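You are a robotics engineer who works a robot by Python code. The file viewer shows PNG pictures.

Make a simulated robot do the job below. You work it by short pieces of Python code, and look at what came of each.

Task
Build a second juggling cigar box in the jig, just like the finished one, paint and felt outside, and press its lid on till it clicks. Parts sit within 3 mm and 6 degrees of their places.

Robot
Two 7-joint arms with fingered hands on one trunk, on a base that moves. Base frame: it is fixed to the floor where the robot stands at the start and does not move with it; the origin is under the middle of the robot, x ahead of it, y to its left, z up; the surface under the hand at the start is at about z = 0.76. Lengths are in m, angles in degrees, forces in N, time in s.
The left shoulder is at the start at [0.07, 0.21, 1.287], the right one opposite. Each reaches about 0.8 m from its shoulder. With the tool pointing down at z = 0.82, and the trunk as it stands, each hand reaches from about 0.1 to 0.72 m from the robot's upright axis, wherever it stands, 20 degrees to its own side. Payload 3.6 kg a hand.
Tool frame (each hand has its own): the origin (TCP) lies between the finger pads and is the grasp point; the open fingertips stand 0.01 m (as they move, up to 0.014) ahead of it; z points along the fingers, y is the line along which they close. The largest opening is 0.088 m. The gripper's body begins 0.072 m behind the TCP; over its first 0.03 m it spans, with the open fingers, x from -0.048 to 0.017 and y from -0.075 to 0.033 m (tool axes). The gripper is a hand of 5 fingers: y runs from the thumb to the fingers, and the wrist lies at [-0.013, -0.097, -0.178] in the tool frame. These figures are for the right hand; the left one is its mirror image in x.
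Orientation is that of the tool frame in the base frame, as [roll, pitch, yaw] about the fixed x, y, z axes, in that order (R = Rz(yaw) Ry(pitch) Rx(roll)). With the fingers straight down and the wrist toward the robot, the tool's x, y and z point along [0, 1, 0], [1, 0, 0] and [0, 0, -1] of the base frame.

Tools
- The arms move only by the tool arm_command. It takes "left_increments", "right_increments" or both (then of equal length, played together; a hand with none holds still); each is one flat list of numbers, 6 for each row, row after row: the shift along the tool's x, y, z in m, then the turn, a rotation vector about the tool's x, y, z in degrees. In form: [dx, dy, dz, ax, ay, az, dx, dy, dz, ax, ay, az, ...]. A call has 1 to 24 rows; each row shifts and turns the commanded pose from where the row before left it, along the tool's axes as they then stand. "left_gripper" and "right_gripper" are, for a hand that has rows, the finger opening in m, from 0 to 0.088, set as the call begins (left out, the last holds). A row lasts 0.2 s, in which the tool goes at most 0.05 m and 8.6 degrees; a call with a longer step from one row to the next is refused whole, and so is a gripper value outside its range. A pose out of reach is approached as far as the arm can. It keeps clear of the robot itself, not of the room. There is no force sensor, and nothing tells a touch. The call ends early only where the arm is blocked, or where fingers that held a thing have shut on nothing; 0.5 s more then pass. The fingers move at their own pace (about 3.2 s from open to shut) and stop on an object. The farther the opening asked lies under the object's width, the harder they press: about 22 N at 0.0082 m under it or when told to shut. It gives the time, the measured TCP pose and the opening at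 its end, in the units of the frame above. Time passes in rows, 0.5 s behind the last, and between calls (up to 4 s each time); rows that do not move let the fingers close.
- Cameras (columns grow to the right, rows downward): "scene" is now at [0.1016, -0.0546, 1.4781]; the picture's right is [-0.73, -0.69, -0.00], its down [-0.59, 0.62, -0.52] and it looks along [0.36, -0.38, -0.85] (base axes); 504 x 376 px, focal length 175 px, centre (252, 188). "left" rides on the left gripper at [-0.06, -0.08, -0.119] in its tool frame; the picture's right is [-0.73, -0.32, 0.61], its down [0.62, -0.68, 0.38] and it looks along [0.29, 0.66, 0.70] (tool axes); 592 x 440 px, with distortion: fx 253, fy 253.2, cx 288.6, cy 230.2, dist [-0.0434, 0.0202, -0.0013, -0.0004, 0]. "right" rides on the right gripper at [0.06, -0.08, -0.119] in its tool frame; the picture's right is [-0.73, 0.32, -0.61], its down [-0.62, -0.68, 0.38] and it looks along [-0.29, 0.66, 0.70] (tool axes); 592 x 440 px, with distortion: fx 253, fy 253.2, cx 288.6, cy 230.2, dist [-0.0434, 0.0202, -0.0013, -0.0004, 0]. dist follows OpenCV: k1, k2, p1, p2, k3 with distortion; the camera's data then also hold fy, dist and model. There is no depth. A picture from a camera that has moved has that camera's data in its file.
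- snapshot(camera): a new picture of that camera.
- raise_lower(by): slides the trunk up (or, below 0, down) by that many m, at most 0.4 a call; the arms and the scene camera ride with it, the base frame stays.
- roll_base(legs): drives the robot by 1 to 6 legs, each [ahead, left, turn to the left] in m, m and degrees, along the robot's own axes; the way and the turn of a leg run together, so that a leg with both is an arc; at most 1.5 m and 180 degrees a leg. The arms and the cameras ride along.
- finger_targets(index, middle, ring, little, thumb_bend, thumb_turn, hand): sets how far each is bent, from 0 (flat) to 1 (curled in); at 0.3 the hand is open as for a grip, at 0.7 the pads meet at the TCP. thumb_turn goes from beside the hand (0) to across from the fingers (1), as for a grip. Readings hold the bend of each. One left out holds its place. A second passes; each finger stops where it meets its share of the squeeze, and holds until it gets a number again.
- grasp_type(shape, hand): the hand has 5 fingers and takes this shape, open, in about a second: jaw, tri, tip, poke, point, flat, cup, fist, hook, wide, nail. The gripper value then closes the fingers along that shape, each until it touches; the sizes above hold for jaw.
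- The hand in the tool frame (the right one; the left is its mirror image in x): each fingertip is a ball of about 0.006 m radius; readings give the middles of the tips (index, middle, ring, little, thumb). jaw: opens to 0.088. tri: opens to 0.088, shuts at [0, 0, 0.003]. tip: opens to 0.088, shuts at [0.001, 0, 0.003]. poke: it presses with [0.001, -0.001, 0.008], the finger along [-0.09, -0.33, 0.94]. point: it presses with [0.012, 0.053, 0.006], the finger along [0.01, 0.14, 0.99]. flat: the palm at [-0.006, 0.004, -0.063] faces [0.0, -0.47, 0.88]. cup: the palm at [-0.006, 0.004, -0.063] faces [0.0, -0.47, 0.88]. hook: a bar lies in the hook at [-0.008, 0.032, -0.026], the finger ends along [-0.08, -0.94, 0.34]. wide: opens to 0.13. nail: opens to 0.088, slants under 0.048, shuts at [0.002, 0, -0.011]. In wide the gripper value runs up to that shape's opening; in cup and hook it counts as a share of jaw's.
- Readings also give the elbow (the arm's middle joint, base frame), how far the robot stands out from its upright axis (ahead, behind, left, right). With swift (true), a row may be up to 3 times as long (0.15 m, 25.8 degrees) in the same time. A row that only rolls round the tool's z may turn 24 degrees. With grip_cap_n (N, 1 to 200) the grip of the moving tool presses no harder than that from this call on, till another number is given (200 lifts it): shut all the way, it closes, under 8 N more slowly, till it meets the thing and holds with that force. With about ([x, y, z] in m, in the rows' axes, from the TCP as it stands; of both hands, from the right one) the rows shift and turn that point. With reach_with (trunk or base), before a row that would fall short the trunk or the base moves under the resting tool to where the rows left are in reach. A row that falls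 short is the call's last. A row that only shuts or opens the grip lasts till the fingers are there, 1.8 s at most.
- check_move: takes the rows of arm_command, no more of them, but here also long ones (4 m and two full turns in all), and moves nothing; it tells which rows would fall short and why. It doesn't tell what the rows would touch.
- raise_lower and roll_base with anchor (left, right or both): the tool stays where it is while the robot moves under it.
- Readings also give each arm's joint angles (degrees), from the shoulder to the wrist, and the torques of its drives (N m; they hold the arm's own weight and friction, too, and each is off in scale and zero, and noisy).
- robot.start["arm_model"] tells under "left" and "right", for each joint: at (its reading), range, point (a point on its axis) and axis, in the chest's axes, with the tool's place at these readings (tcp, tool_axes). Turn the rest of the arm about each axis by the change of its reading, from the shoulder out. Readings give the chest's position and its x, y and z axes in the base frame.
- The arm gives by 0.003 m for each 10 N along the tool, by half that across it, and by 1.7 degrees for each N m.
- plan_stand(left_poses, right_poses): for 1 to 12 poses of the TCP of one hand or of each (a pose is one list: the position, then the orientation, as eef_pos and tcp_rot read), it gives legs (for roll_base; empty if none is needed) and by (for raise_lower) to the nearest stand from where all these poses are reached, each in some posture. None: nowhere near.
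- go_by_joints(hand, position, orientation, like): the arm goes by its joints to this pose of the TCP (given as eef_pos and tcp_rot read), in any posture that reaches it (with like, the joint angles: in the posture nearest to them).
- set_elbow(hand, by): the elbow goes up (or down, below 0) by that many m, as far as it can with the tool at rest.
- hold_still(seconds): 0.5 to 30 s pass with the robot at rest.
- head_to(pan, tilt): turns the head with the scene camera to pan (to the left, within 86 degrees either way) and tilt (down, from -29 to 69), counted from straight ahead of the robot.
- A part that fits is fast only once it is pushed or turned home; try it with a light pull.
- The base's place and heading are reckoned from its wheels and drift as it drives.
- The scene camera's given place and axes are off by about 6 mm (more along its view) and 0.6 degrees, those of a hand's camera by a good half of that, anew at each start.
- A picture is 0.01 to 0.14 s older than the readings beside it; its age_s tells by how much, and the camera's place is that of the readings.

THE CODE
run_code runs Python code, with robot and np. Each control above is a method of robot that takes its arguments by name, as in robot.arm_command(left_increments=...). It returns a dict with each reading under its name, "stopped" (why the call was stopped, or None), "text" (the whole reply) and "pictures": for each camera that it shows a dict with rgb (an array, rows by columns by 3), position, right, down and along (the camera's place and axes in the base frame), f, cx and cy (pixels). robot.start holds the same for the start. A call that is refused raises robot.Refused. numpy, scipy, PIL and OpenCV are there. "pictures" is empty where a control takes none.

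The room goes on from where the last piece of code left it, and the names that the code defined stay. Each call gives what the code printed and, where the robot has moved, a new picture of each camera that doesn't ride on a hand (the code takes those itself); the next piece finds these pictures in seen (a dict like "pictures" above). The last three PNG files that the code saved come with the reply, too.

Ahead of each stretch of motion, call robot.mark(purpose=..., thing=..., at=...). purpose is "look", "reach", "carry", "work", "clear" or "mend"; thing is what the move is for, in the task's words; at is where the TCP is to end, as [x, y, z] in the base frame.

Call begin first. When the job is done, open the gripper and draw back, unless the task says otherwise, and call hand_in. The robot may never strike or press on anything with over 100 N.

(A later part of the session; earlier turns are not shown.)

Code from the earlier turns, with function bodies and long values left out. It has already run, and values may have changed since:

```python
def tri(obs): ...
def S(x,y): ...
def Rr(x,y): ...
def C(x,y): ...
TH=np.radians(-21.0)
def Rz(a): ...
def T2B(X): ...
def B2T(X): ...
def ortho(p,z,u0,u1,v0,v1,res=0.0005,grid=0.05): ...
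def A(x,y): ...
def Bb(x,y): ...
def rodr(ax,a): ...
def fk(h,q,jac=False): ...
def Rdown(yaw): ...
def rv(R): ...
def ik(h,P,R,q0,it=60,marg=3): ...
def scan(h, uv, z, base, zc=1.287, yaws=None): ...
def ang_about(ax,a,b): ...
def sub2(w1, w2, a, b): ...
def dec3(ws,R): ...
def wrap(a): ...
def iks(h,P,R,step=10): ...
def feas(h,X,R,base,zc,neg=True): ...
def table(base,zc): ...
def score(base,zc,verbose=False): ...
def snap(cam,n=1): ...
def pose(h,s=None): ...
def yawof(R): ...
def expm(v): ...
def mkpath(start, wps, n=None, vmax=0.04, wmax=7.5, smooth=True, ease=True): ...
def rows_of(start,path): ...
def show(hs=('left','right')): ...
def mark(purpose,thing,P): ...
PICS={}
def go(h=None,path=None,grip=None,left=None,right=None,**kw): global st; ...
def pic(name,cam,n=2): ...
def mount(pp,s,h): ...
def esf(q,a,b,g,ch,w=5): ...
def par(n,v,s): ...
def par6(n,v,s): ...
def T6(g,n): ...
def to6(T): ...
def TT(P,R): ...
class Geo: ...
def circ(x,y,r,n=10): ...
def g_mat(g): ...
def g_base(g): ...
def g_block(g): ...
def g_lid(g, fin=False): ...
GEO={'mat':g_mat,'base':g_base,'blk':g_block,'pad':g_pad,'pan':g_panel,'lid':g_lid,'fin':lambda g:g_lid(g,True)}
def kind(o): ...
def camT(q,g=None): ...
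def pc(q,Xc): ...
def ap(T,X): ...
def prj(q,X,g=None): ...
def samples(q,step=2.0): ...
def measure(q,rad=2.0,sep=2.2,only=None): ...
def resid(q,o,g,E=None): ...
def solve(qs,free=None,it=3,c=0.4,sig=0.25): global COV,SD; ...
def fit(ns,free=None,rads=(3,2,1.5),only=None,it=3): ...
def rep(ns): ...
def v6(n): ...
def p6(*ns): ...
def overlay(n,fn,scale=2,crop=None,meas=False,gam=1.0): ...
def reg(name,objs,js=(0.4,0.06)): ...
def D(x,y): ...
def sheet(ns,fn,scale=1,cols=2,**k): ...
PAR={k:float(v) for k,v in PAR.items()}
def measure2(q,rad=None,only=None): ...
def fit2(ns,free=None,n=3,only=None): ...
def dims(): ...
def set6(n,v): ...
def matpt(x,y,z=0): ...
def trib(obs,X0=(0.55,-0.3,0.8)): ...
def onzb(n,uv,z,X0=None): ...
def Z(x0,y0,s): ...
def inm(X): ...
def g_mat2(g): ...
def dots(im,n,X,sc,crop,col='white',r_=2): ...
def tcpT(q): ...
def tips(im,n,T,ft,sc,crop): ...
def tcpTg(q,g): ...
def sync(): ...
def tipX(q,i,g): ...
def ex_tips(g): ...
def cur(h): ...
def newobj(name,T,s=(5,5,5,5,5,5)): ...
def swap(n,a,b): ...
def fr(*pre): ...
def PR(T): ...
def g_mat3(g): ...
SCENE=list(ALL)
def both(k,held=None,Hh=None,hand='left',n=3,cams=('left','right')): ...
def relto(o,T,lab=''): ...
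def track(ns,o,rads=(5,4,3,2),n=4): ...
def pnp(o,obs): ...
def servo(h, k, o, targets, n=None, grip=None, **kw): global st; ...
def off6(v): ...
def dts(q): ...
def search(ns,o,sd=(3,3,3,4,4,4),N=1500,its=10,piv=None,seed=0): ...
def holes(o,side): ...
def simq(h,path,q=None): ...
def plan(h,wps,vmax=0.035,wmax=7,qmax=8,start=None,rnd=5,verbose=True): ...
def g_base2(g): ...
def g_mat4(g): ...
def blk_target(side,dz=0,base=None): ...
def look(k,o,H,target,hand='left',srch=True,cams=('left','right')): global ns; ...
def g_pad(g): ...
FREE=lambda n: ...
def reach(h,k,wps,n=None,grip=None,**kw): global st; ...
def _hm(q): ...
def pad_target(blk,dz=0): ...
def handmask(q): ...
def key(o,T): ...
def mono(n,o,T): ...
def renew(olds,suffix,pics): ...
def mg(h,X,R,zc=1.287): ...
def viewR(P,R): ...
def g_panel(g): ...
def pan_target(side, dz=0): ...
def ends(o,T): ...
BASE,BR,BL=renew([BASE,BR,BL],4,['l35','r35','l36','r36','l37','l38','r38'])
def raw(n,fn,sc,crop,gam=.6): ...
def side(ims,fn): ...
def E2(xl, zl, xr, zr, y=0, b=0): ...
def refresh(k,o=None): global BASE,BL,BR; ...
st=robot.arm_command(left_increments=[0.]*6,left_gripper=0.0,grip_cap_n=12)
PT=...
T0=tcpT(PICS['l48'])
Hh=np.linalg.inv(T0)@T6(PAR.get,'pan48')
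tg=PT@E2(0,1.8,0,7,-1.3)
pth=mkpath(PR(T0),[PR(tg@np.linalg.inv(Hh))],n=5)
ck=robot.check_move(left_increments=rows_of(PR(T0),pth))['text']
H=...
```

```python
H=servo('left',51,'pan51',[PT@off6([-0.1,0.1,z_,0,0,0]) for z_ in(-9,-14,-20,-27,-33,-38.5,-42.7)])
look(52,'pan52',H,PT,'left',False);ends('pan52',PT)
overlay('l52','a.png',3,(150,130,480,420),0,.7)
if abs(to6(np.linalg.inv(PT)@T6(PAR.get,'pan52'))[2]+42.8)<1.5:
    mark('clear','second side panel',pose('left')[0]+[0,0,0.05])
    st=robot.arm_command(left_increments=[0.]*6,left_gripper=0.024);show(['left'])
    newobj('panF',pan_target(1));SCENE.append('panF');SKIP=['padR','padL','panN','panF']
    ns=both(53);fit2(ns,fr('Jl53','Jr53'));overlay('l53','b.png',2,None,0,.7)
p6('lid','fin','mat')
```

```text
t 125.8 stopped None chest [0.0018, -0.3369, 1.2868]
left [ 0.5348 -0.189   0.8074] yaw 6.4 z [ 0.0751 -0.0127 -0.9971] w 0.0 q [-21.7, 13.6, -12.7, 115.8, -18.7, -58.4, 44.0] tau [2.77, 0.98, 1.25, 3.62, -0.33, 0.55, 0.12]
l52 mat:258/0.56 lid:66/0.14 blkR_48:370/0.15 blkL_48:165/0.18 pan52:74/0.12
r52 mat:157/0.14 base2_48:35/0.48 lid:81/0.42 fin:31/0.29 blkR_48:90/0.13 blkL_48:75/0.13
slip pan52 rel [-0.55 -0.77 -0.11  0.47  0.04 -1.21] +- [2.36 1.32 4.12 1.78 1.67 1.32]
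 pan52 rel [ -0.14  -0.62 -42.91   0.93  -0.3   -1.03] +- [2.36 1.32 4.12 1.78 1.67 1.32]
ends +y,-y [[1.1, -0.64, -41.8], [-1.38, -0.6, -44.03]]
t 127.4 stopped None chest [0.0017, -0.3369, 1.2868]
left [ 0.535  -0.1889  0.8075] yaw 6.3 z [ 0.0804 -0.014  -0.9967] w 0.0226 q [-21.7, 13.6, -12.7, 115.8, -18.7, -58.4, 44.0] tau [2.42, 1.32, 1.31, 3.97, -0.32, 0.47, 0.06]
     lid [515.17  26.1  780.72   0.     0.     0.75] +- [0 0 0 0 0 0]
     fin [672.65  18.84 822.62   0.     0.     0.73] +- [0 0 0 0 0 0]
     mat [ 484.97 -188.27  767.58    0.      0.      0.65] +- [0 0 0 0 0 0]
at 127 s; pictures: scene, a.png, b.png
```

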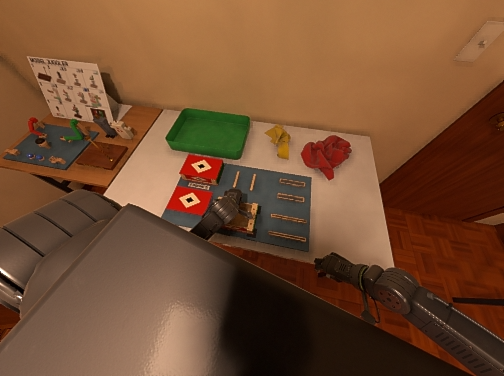

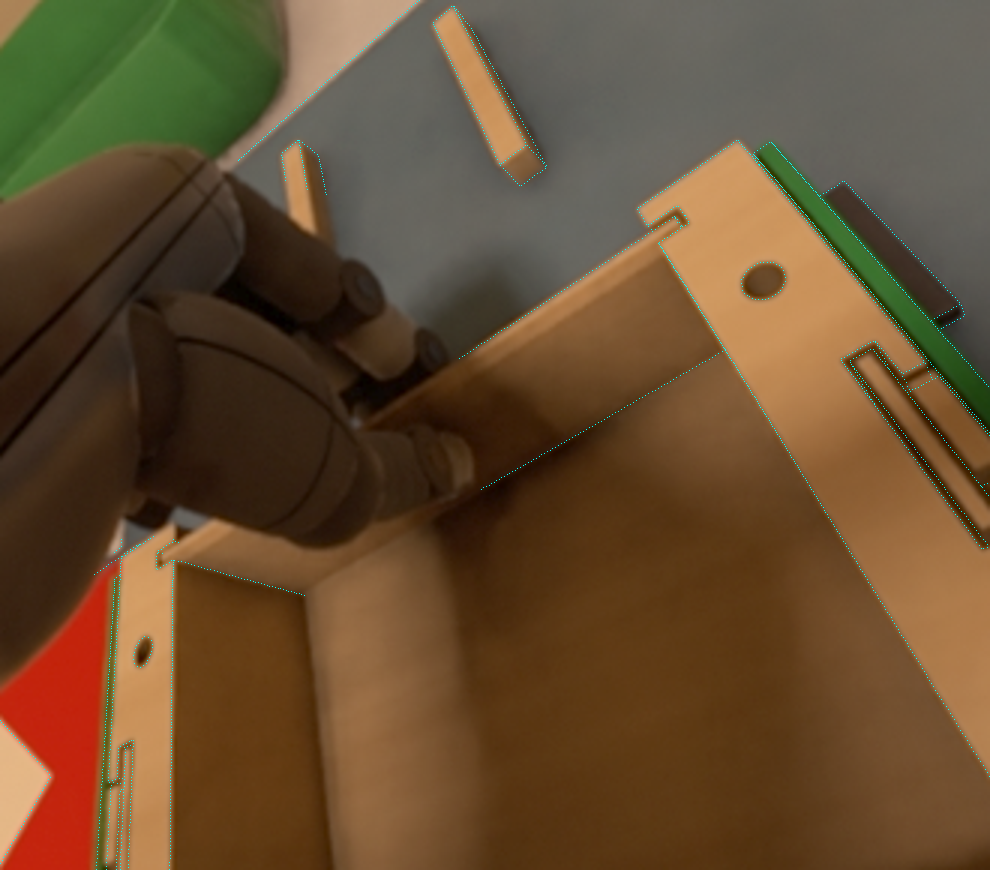

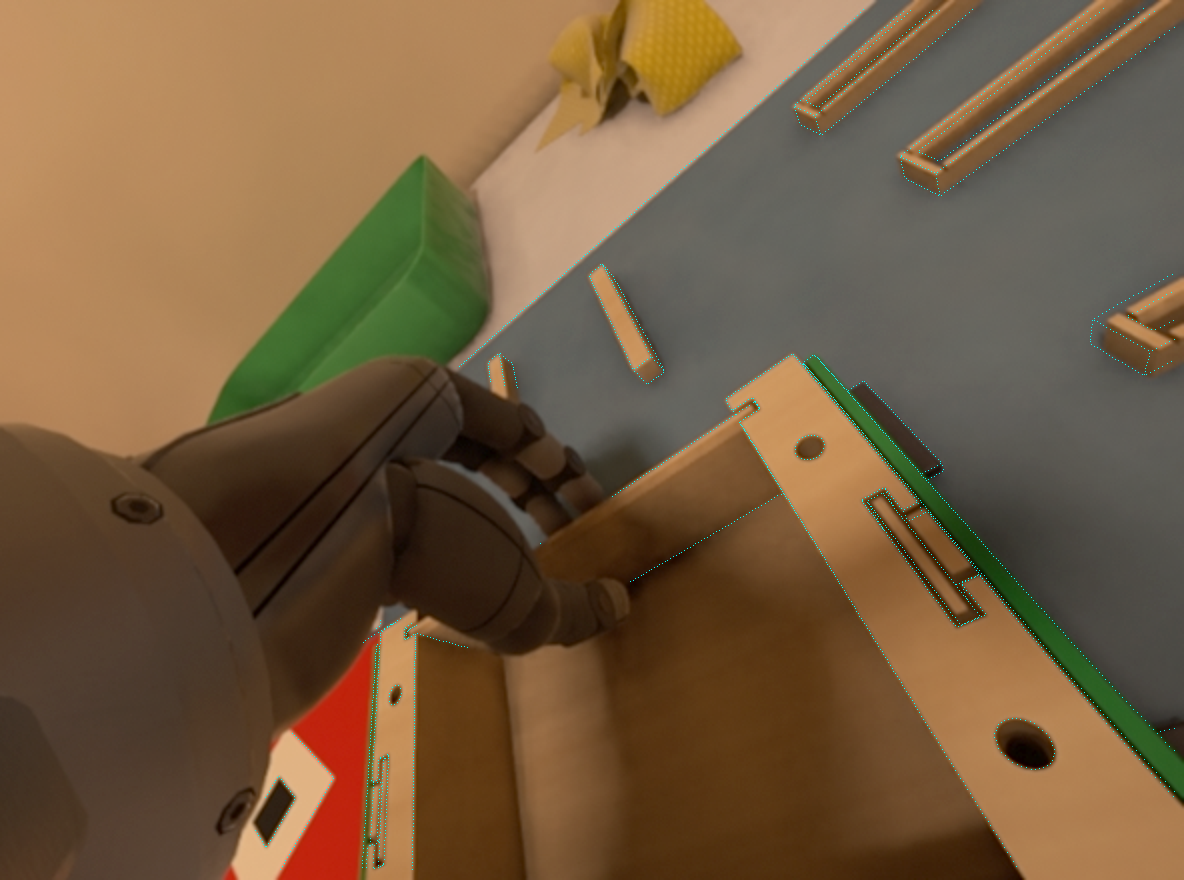

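```python
refresh(53)
TL=T6(PAR.get,'lid');RP=Rdown(0.75);GL=ap(TL,[0,-0.004,0])[0]
P0_,R0_=pose('left')
pl=plan('left',[(P0_+[0,0,0.045],Rdown(3)@expm([np.radians(-2),0,0])),(P0_+[-0.005,0.05,0.06],RP),(GL+[0,-0.03,0.08],RP),(GL+[0,0,0.06],RP)],qmax=7,rnd=4)
print(np.round(simq('left',pl)[::2]),pl[2][1][:,2])
ext=[(GL+[0,0,-0.01],RP),(GL+[0,0,0.06],RP),(np.array([0.485,-0.192,0.84]),RP),(np.array([0.485,-0.192,0.81]),RP)]
print(np.round(simq('left',pl+ext)[-4:]))
print(robot.check_move(left_increments=rows_of(pose('left'),pl+ext))['text'])
Rc=np.array(st['chest axes']).T
for X in([0.485,-0.192,0.83],[0.515,0.022,0.80]):
    print([(s[0],int(s[2]),int(s[1][5])) for s in iks('left',Rc.T@(T2B(X)-st['chest position']),Rc.T@Rz(TH)@RP,15) if s[1][5]<0])
```

```text
blkR_53 rel [ 0.2  -0.55 -0.11  0.    0.   -0.2 ] +- [0.09 0.07 0.1  0.   0.   0.03]
 blkL_53 rel [-0.24  0.26 -0.07  0.    0.   -0.56] +- [0.14 0.24 0.15 0.   0.   0.12]
base2_53 [ 484.87 -187.97  767.69    0.      0.      0.68] +- [0.44 0.68 0.1  0.   0.   0.45]
rows 9 q end [-43.  39.  17. 118.  24. -44.  27.] min|q6| 44
[[-22.  14. -13. 116. -19. -58.  44.]
 [-20.  17. -12. 124. -11. -69.  38.]
 [-25.  26.  -3. 129.   2. -68.  35.]
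 [-35.  33.   8. 127.  12. -59.  33.]
 [-43.  39.  16. 120.  22. -47.  29.]] [ 0.0134  0.0005 -0.9999]
[[-36.  36.   8. 104.  20. -35.  26.]
 [-44.  40.  16. 118.  24. -44.  29.]
 [-28.  16. -14. 128. -15. -67.  38.]
 [-28.  16. -15. 122. -16. -61.  40.]]
every row is in reach
left fingertips at the last pose, as now bent (base frame): [[0.398, -0.366, 0.804], [0.403, -0.353, 0.805], [0.386, -0.331, 0.857], [0.388, -0.322, 0.861], [0.366, -0.346, 0.805]]
[(-30, 1, -55), (-15, 14, -58), (0, 17, -61), (15, 15, -65), (30, 12, -68), (45, 8, -72), (45, 3, -72), (60, 6, -74), (75, 3, -77), (90, 2, -78), (105, 1, -79), (120, 1, -79)]
[(-30, 0, -75), (-15, 4, -71), (0, 10, -66), (15, 18, -61), (30, 25, -55), (45, 31, -49), (60, 29, -43), (75, 26, -38), (90, 24, -34), (105, 24, -33), (120, 33, -33), (135, 33, -36)]
at 127 s; pictures: scene
```

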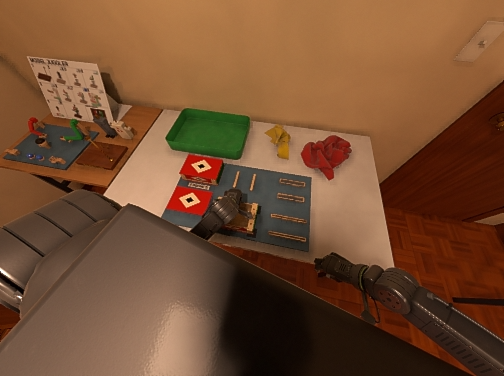

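```python
import inspect
show()
print(GL, TL, len(pl))
print(SCENE, SKIP, BASE, BR, BL)
```

```text
t 127.4 stopped None chest [0.0017, -0.3369, 1.2868]
left [ 0.535  -0.1889  0.8075] yaw 6.3 z [ 0.0804 -0.014  -0.9967] w 0.0226 q [-21.7, 13.6, -12.7, 115.8, -18.7, -58.4, 44.0] tau [2.42, 1.32, 1.31, 3.97, -0.32, 0.47, 0.06]
right [ 0.336  -0.5285  0.8544] yaw 64.9 z [-0. -0. -1.] w 0.0184 q [15.1, 68.6, -67.5, 128.1, 53.7, -33.8, -23.6] tau [6.1, 6.95, 2.46, 3.28, 0.21, 0.6, 0.04]
[0.5152 0.0221 0.7807] [[ 0.9999 -0.0131  0.      0.5152]
 [ 0.0131  0.9999  0.      0.0261]
 [ 0.      0.      1.      0.7807]
 [ 0.      0.      0.      1.    ]] 9
['mat', 'base2_53', 'lid', 'fin', 'blkR_53', 'blkL_53', 'padR', 'padL', 'panN', 'panF'] ['padR', 'padL', 'panN', 'panF'] base2_53 blkR_53 blkL_53
at 127 s; pictures: none, as the robot has not moved
```

```python
for P,R in pl: print(P, 'yaw %.1f'%yawof(R), R[:,2])
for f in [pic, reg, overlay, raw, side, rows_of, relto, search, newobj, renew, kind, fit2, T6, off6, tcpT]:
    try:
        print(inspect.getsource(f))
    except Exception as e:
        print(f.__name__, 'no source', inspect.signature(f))
r=robot.snapshot(camera='scene')
from PIL import Image
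Image.fromarray(r['pictures']['scene']['rgb']).resize((1512,1128),Image.LANCZOS).save('sc.png')
print(st.keys())
print(st['left_fingertips'])
```

```text
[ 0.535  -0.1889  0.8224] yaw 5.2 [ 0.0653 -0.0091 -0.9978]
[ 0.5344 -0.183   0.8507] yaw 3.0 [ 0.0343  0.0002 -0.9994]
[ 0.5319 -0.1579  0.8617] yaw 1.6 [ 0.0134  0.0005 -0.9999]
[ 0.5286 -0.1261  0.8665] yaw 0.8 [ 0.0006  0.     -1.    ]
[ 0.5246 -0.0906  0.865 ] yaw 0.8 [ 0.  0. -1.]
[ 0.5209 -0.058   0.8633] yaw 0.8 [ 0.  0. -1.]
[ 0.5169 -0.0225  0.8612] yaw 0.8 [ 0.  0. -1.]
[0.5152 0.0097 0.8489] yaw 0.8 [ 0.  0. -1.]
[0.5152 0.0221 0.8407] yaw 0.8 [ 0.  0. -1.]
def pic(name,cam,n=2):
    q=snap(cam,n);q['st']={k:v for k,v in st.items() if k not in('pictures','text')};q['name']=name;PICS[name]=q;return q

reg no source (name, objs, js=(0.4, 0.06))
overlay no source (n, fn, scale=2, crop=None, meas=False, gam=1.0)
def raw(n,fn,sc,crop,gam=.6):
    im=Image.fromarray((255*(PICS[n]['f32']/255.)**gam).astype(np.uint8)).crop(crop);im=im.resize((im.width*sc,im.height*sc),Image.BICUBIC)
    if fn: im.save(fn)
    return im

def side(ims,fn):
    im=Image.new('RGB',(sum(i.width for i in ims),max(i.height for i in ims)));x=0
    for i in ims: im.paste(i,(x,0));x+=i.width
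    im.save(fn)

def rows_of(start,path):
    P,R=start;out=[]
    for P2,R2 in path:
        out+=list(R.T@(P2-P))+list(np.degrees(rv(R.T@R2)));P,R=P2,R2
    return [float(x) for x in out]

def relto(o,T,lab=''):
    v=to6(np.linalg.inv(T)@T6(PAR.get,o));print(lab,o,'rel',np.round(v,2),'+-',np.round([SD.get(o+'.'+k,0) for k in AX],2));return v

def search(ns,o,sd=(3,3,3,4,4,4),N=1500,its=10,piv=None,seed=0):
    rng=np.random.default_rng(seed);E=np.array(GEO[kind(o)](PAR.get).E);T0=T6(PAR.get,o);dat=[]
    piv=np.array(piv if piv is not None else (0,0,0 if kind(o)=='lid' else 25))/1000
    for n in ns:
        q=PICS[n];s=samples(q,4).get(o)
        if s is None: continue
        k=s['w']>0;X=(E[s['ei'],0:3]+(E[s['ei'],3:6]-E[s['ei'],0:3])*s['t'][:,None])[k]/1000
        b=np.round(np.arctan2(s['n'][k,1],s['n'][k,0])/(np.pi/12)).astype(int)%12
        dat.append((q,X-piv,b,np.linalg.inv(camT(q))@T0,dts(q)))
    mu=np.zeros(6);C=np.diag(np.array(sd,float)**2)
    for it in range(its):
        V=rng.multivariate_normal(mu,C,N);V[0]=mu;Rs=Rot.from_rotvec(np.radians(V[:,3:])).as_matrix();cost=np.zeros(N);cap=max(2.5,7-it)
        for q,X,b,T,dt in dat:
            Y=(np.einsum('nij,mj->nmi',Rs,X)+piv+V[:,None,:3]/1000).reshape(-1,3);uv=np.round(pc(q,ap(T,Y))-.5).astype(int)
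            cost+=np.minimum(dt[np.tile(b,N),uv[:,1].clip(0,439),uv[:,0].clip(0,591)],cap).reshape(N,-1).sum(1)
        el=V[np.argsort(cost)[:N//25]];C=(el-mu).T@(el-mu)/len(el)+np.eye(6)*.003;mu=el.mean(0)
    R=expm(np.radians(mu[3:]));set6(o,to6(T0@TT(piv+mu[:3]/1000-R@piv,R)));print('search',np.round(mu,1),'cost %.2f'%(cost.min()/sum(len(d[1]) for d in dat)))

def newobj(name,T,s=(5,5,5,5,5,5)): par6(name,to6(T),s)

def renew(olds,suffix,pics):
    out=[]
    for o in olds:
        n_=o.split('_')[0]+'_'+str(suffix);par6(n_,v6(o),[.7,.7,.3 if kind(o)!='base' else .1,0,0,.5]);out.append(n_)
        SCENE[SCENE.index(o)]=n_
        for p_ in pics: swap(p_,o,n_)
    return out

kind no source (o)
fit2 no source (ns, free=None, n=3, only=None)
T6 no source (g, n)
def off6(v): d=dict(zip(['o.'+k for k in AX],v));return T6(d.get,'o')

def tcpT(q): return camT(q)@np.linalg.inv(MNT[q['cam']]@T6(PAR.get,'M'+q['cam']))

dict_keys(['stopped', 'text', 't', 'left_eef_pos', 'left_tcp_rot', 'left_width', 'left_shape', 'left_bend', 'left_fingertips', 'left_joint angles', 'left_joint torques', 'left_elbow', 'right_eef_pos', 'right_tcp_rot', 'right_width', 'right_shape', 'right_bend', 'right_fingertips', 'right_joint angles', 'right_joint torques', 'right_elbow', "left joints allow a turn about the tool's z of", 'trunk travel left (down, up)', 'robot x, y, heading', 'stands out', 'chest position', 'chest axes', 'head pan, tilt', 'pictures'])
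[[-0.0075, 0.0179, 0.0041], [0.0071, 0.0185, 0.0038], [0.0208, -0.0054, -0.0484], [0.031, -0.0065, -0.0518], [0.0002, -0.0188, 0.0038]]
at 127 s; pictures: sc.png
```

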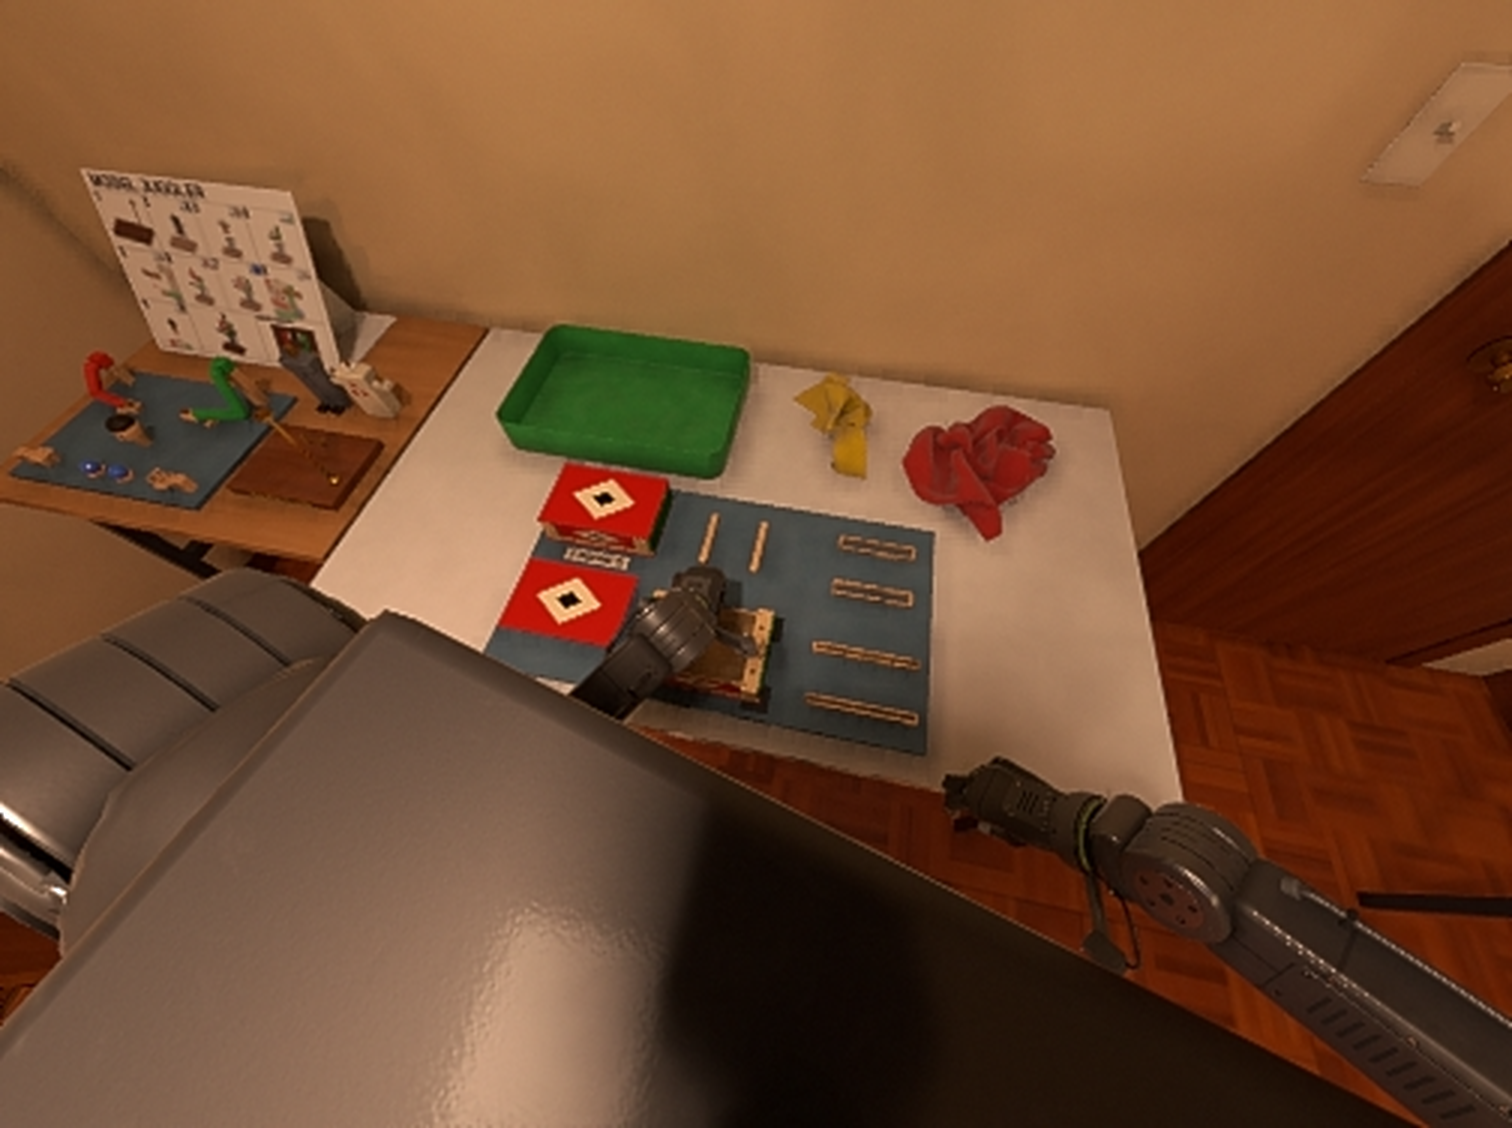

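```python
mark('reach','lid',GL)
go('left',pl);show(['left'])
st=robot.grasp_type(shape='wide',hand='left');show(['left']);print(st['left_fingertips'],st['left_bend'])
ns=both(54)
fit(ns,fr(*['J'+n for n in ns]),rads=(4,3,2),only=SCENE)
overlay('l54','a.png',2,gam=.7)
overlay('r54','b.png',2,gam=.7)
```

```text
t 129.8 stopped None chest [0.0014, -0.3364, 1.2875]
left [0.5156 0.021  0.84  ] yaw 0.6 z [-0.0018  0.0017 -1.    ] w 0.0229 q [-43.6, 39.7, 17.0, 117.5, 24.6, -43.8, 27.6] tau [0.63, 5.59, 5.81, 2.5, -0.25, 0.48, 0.09]
t 130.7 stopped None chest [0.0014, -0.3363, 1.2875]
left [0.5158 0.0209 0.84  ] yaw 0.6 z [-0.      0.0035 -1.    ] w 0.1268 q [-43.5, 39.7, 16.9, 117.5, 24.4, -43.9, 27.7] tau [0.13, 6.4, 5.8, 2.87, -0.22, 0.64, 0.06]
[[-0.0062, 0.0691, -0.011], [0.009, 0.0668, -0.0077], [0.0245, 0.0668, -0.0111], [0.04, 0.0571, -0.0241], [0.0003, -0.0697, -0.0112]] [0.15, 0.19, 0.16, 0.12, 0.0, 1.0]
at 131 s; pictures: scene, a.png, b.png
```

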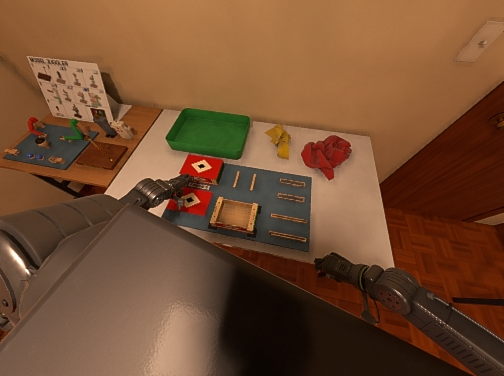

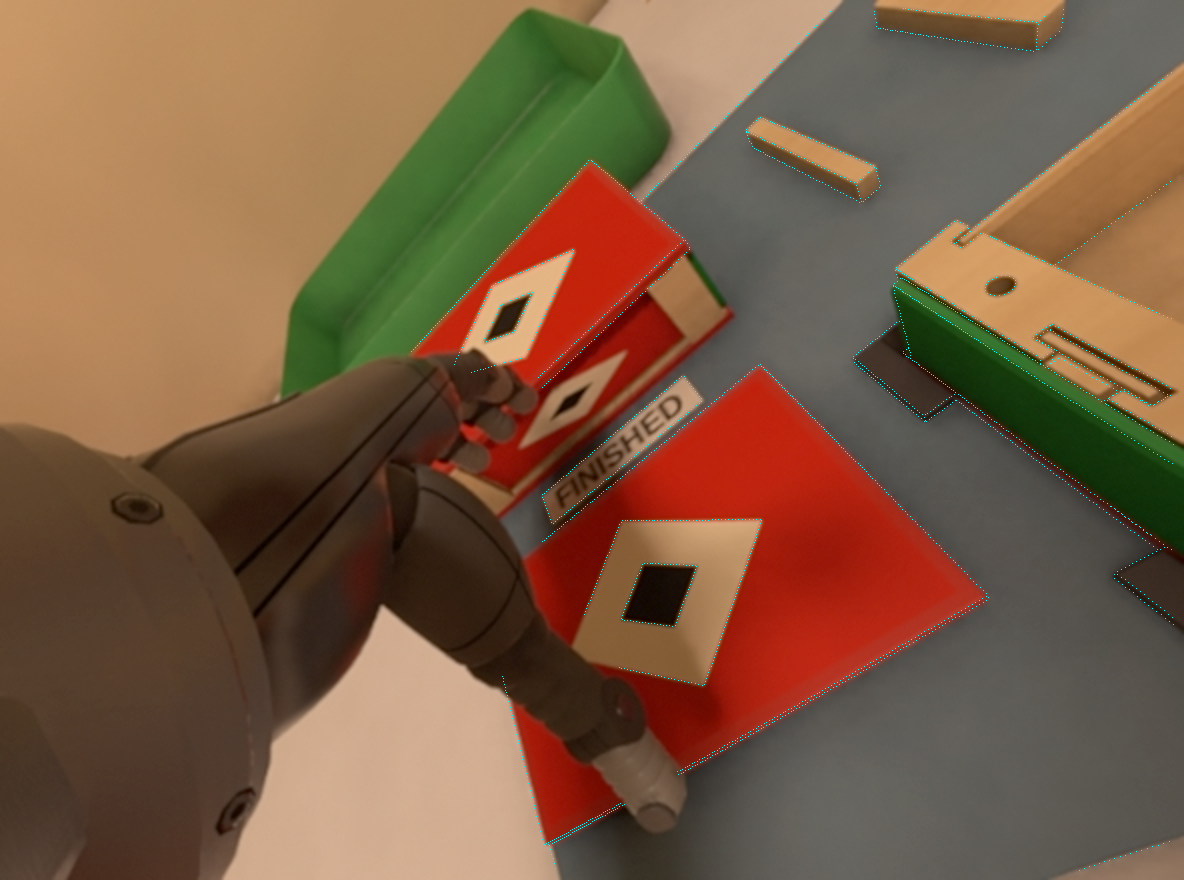

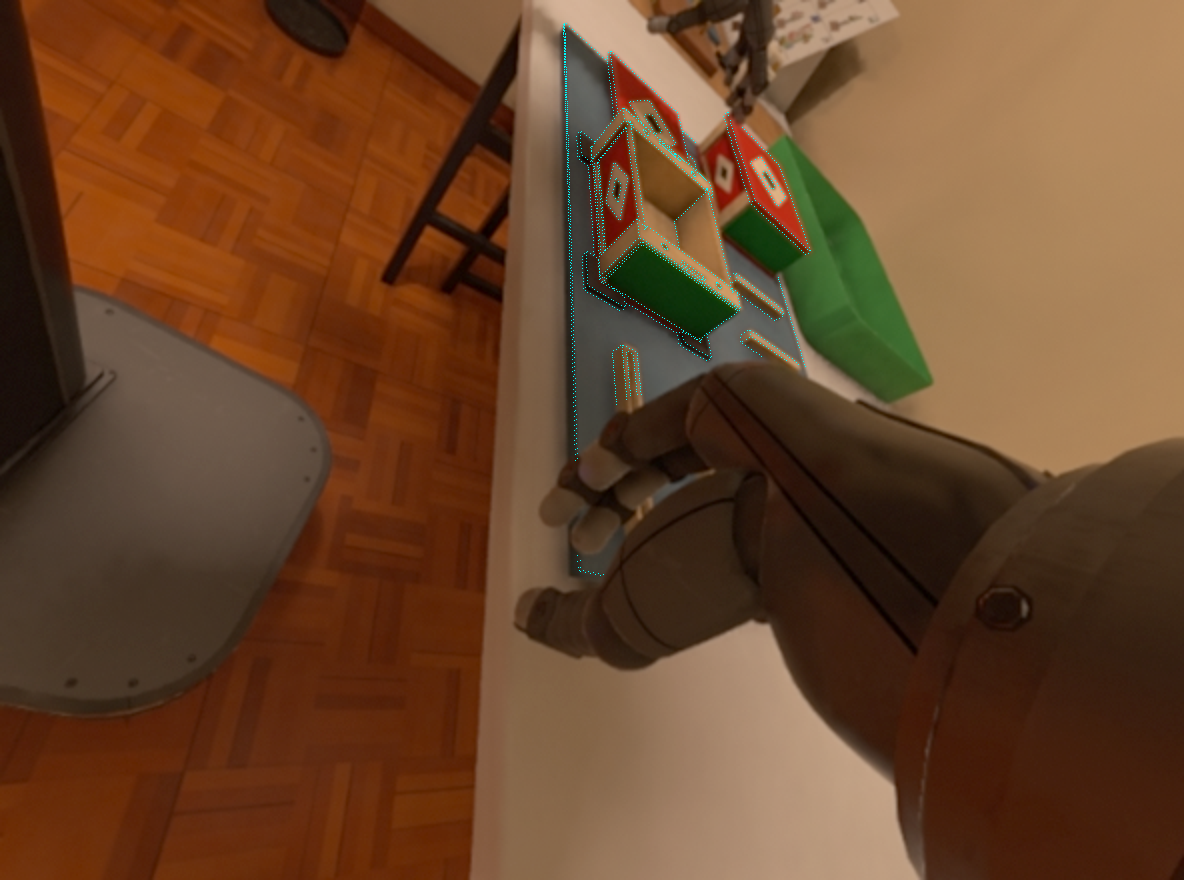

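```python
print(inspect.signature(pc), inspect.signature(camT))
r=robot.snapshot(camera='left');print([k for k in r.keys()]); print(r.get('left_fingertips'), r.get('left_width'))
from PIL import ImageDraw
def drawtips(n,tips,Ttool,sc,crop,gam=.5):
    q=PICS[n];im=raw(n,None,sc,crop,gam);d=ImageDraw.Draw(im);Tc=np.linalg.inv(camT(q))@Ttool
    for t in tips:
        X=ap(Tc,np.array([t]))[0];a=np.cross(X,[0,1,0]);a/=np.linalg.norm(a);b=np.cross(X,a);b/=np.linalg.norm(b)
        th=np.linspace(0,2*np.pi,40);uv=pc(q,X+0.006*(np.outer(np.cos(th),a)+np.outer(np.sin(th),b)))
        for p in uv: x,y=(p[0]-crop[0])*sc,(p[1]-crop[1])*sc;d.ellipse([x-1,y-1,x+1,y+1],fill=(0,255,255))
    return im
Tt=tcpT(PICS['l54']);print(PR(Tt))
drawtips('l54',st['left_fingertips'],Tt,4,(150,160,380,430)).save('a.png')
drawtips('r54',st['left_fingertips'],Tt,10,(300,0,410,80)).save('b.png')
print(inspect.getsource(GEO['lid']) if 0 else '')
print({k:round(v,2) for k,v in PAR.items() if k.startswith('l') and '.' not in k})
```

```text
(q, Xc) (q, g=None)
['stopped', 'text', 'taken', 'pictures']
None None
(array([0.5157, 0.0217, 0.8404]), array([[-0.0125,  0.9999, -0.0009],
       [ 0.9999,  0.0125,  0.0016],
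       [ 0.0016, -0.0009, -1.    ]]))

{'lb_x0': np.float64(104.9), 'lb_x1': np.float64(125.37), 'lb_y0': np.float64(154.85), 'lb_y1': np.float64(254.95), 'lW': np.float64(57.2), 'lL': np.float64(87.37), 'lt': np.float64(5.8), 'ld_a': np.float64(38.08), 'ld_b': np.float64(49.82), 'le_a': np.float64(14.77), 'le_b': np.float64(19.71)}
at 131 s; pictures: a.png, b.png
```

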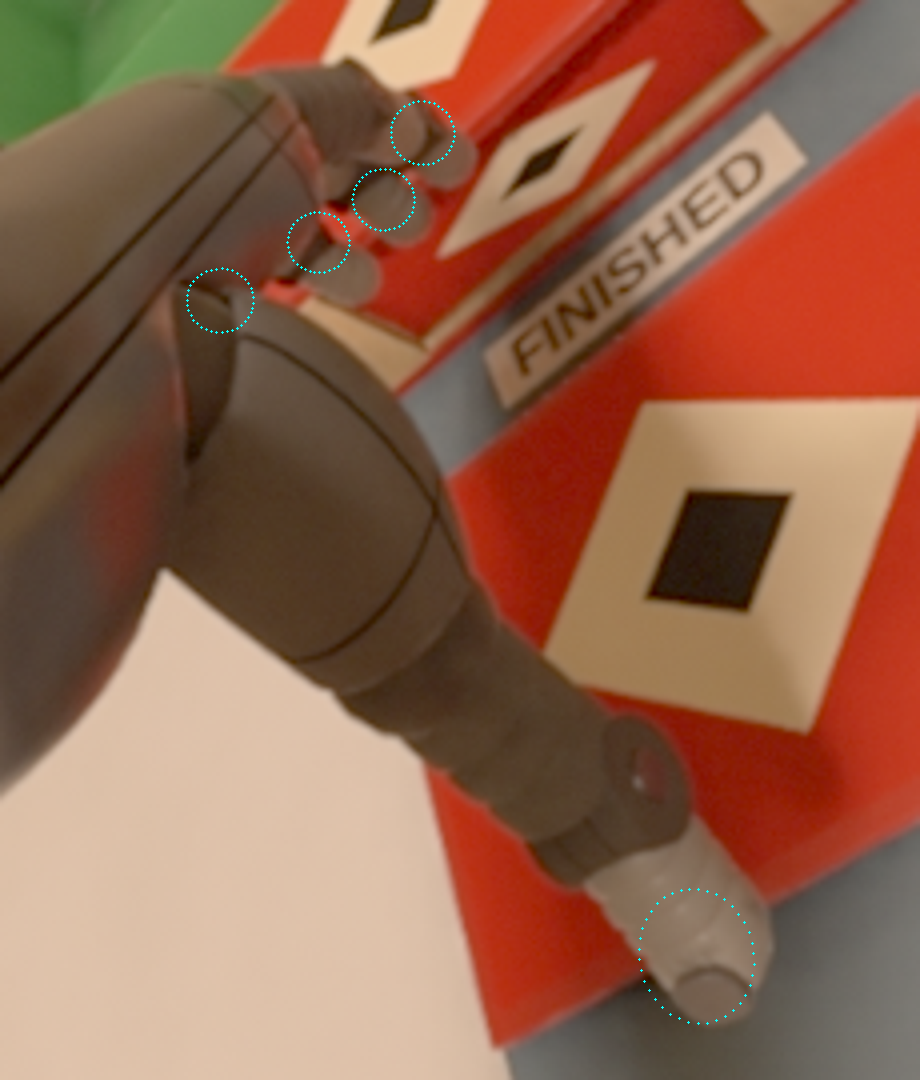

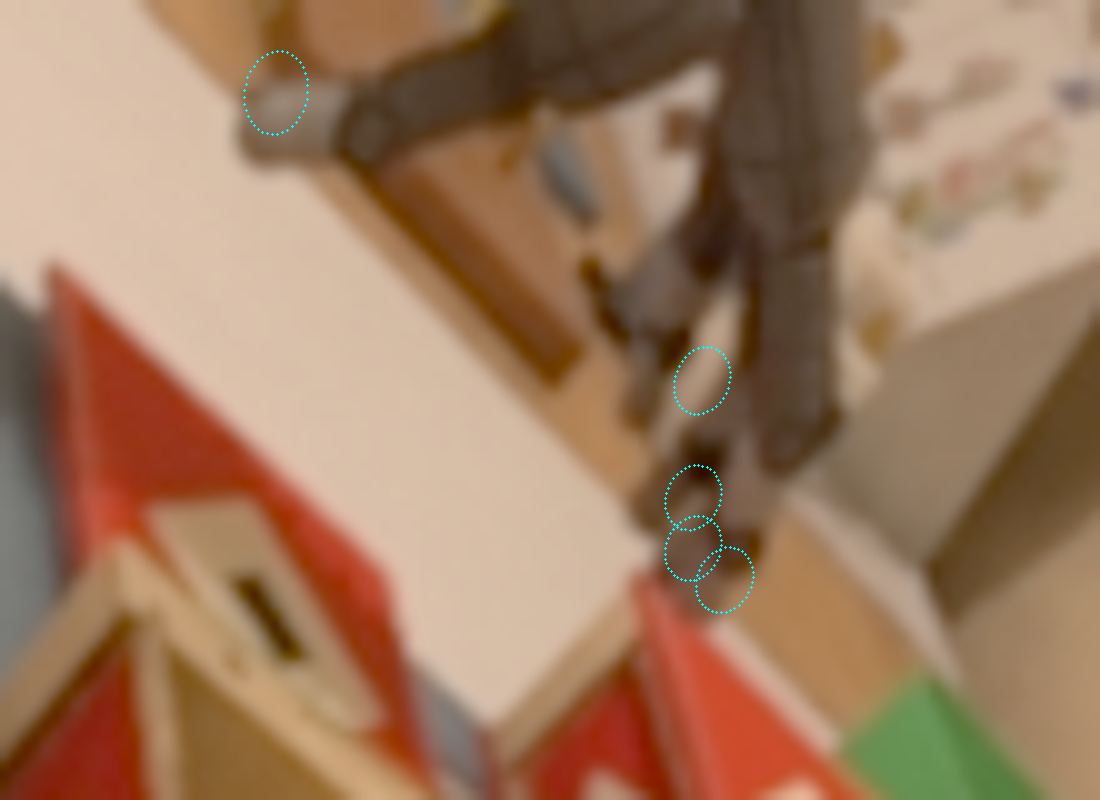

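```python
import cv2
def rect(n,Ttool,x0,yr=(-90,90),zr=(-70,20),sc=6,gam=.5,tips=None):
    q=PICS[n];Tc=np.linalg.inv(camT(q))@Ttool
    ys=np.arange(yr[0]*sc,yr[1]*sc)/sc;zs=np.arange(zr[0]*sc,zr[1]*sc)/sc
    Y,Z=np.meshgrid(ys,zs);X=np.c_[np.full(Y.size,x0),Y.ravel(),Z.ravel()]/1000
    uv=pc(q,ap(Tc,X))-.5
    img=(255*(q['f32']/255.)**gam).astype(np.uint8)
    out=cv2.remap(img,uv[:,0].reshape(Y.shape).astype(np.float32),uv[:,1].reshape(Y.shape).astype(np.float32),cv2.INTER_CUBIC)
    im=Image.fromarray(out);d=ImageDraw.Draw(im)
    for y in range(yr[0],yr[1],10):
        for z in range(zr[0],zr[1],10):
            x_,y_=(y-yr[0])*sc,(z-zr[0])*sc;d.ellipse([x_-1,y_-1,x_+1,y_+1],fill=(255,255,0) if (y and z) else (0,0,255))
    for t in tips or []:
        x_,y_=(t[1]*1000-yr[0])*sc,(t[2]*1000-zr[0])*sc;d.ellipse([x_-6*sc,y_-6*sc,x_+6*sc,y_+6*sc],outline=(0,255,255))
    return im
def stack(ims,fn):
    im=Image.new('RGB',(max(i.width for i in ims),sum(i.height for i in ims)));y=0
    for i in ims: im.paste(i,(0,y));y+=i.height
    im.save(fn)
tp=st['left_fingertips']
stack([rect('l54',Tt,0,tips=[tp[4]]),rect('r54',Tt,0,tips=[tp[4]])],'a.png')
stack([rect('l54',Tt,-6.2,tips=[tp[0]]),rect('r54',Tt,-6.2,tips=[tp[0]])],'b.png')
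print(r['text'], r['taken'])
```

```text
taken
at 131 s; pictures: a.png, b.png
```

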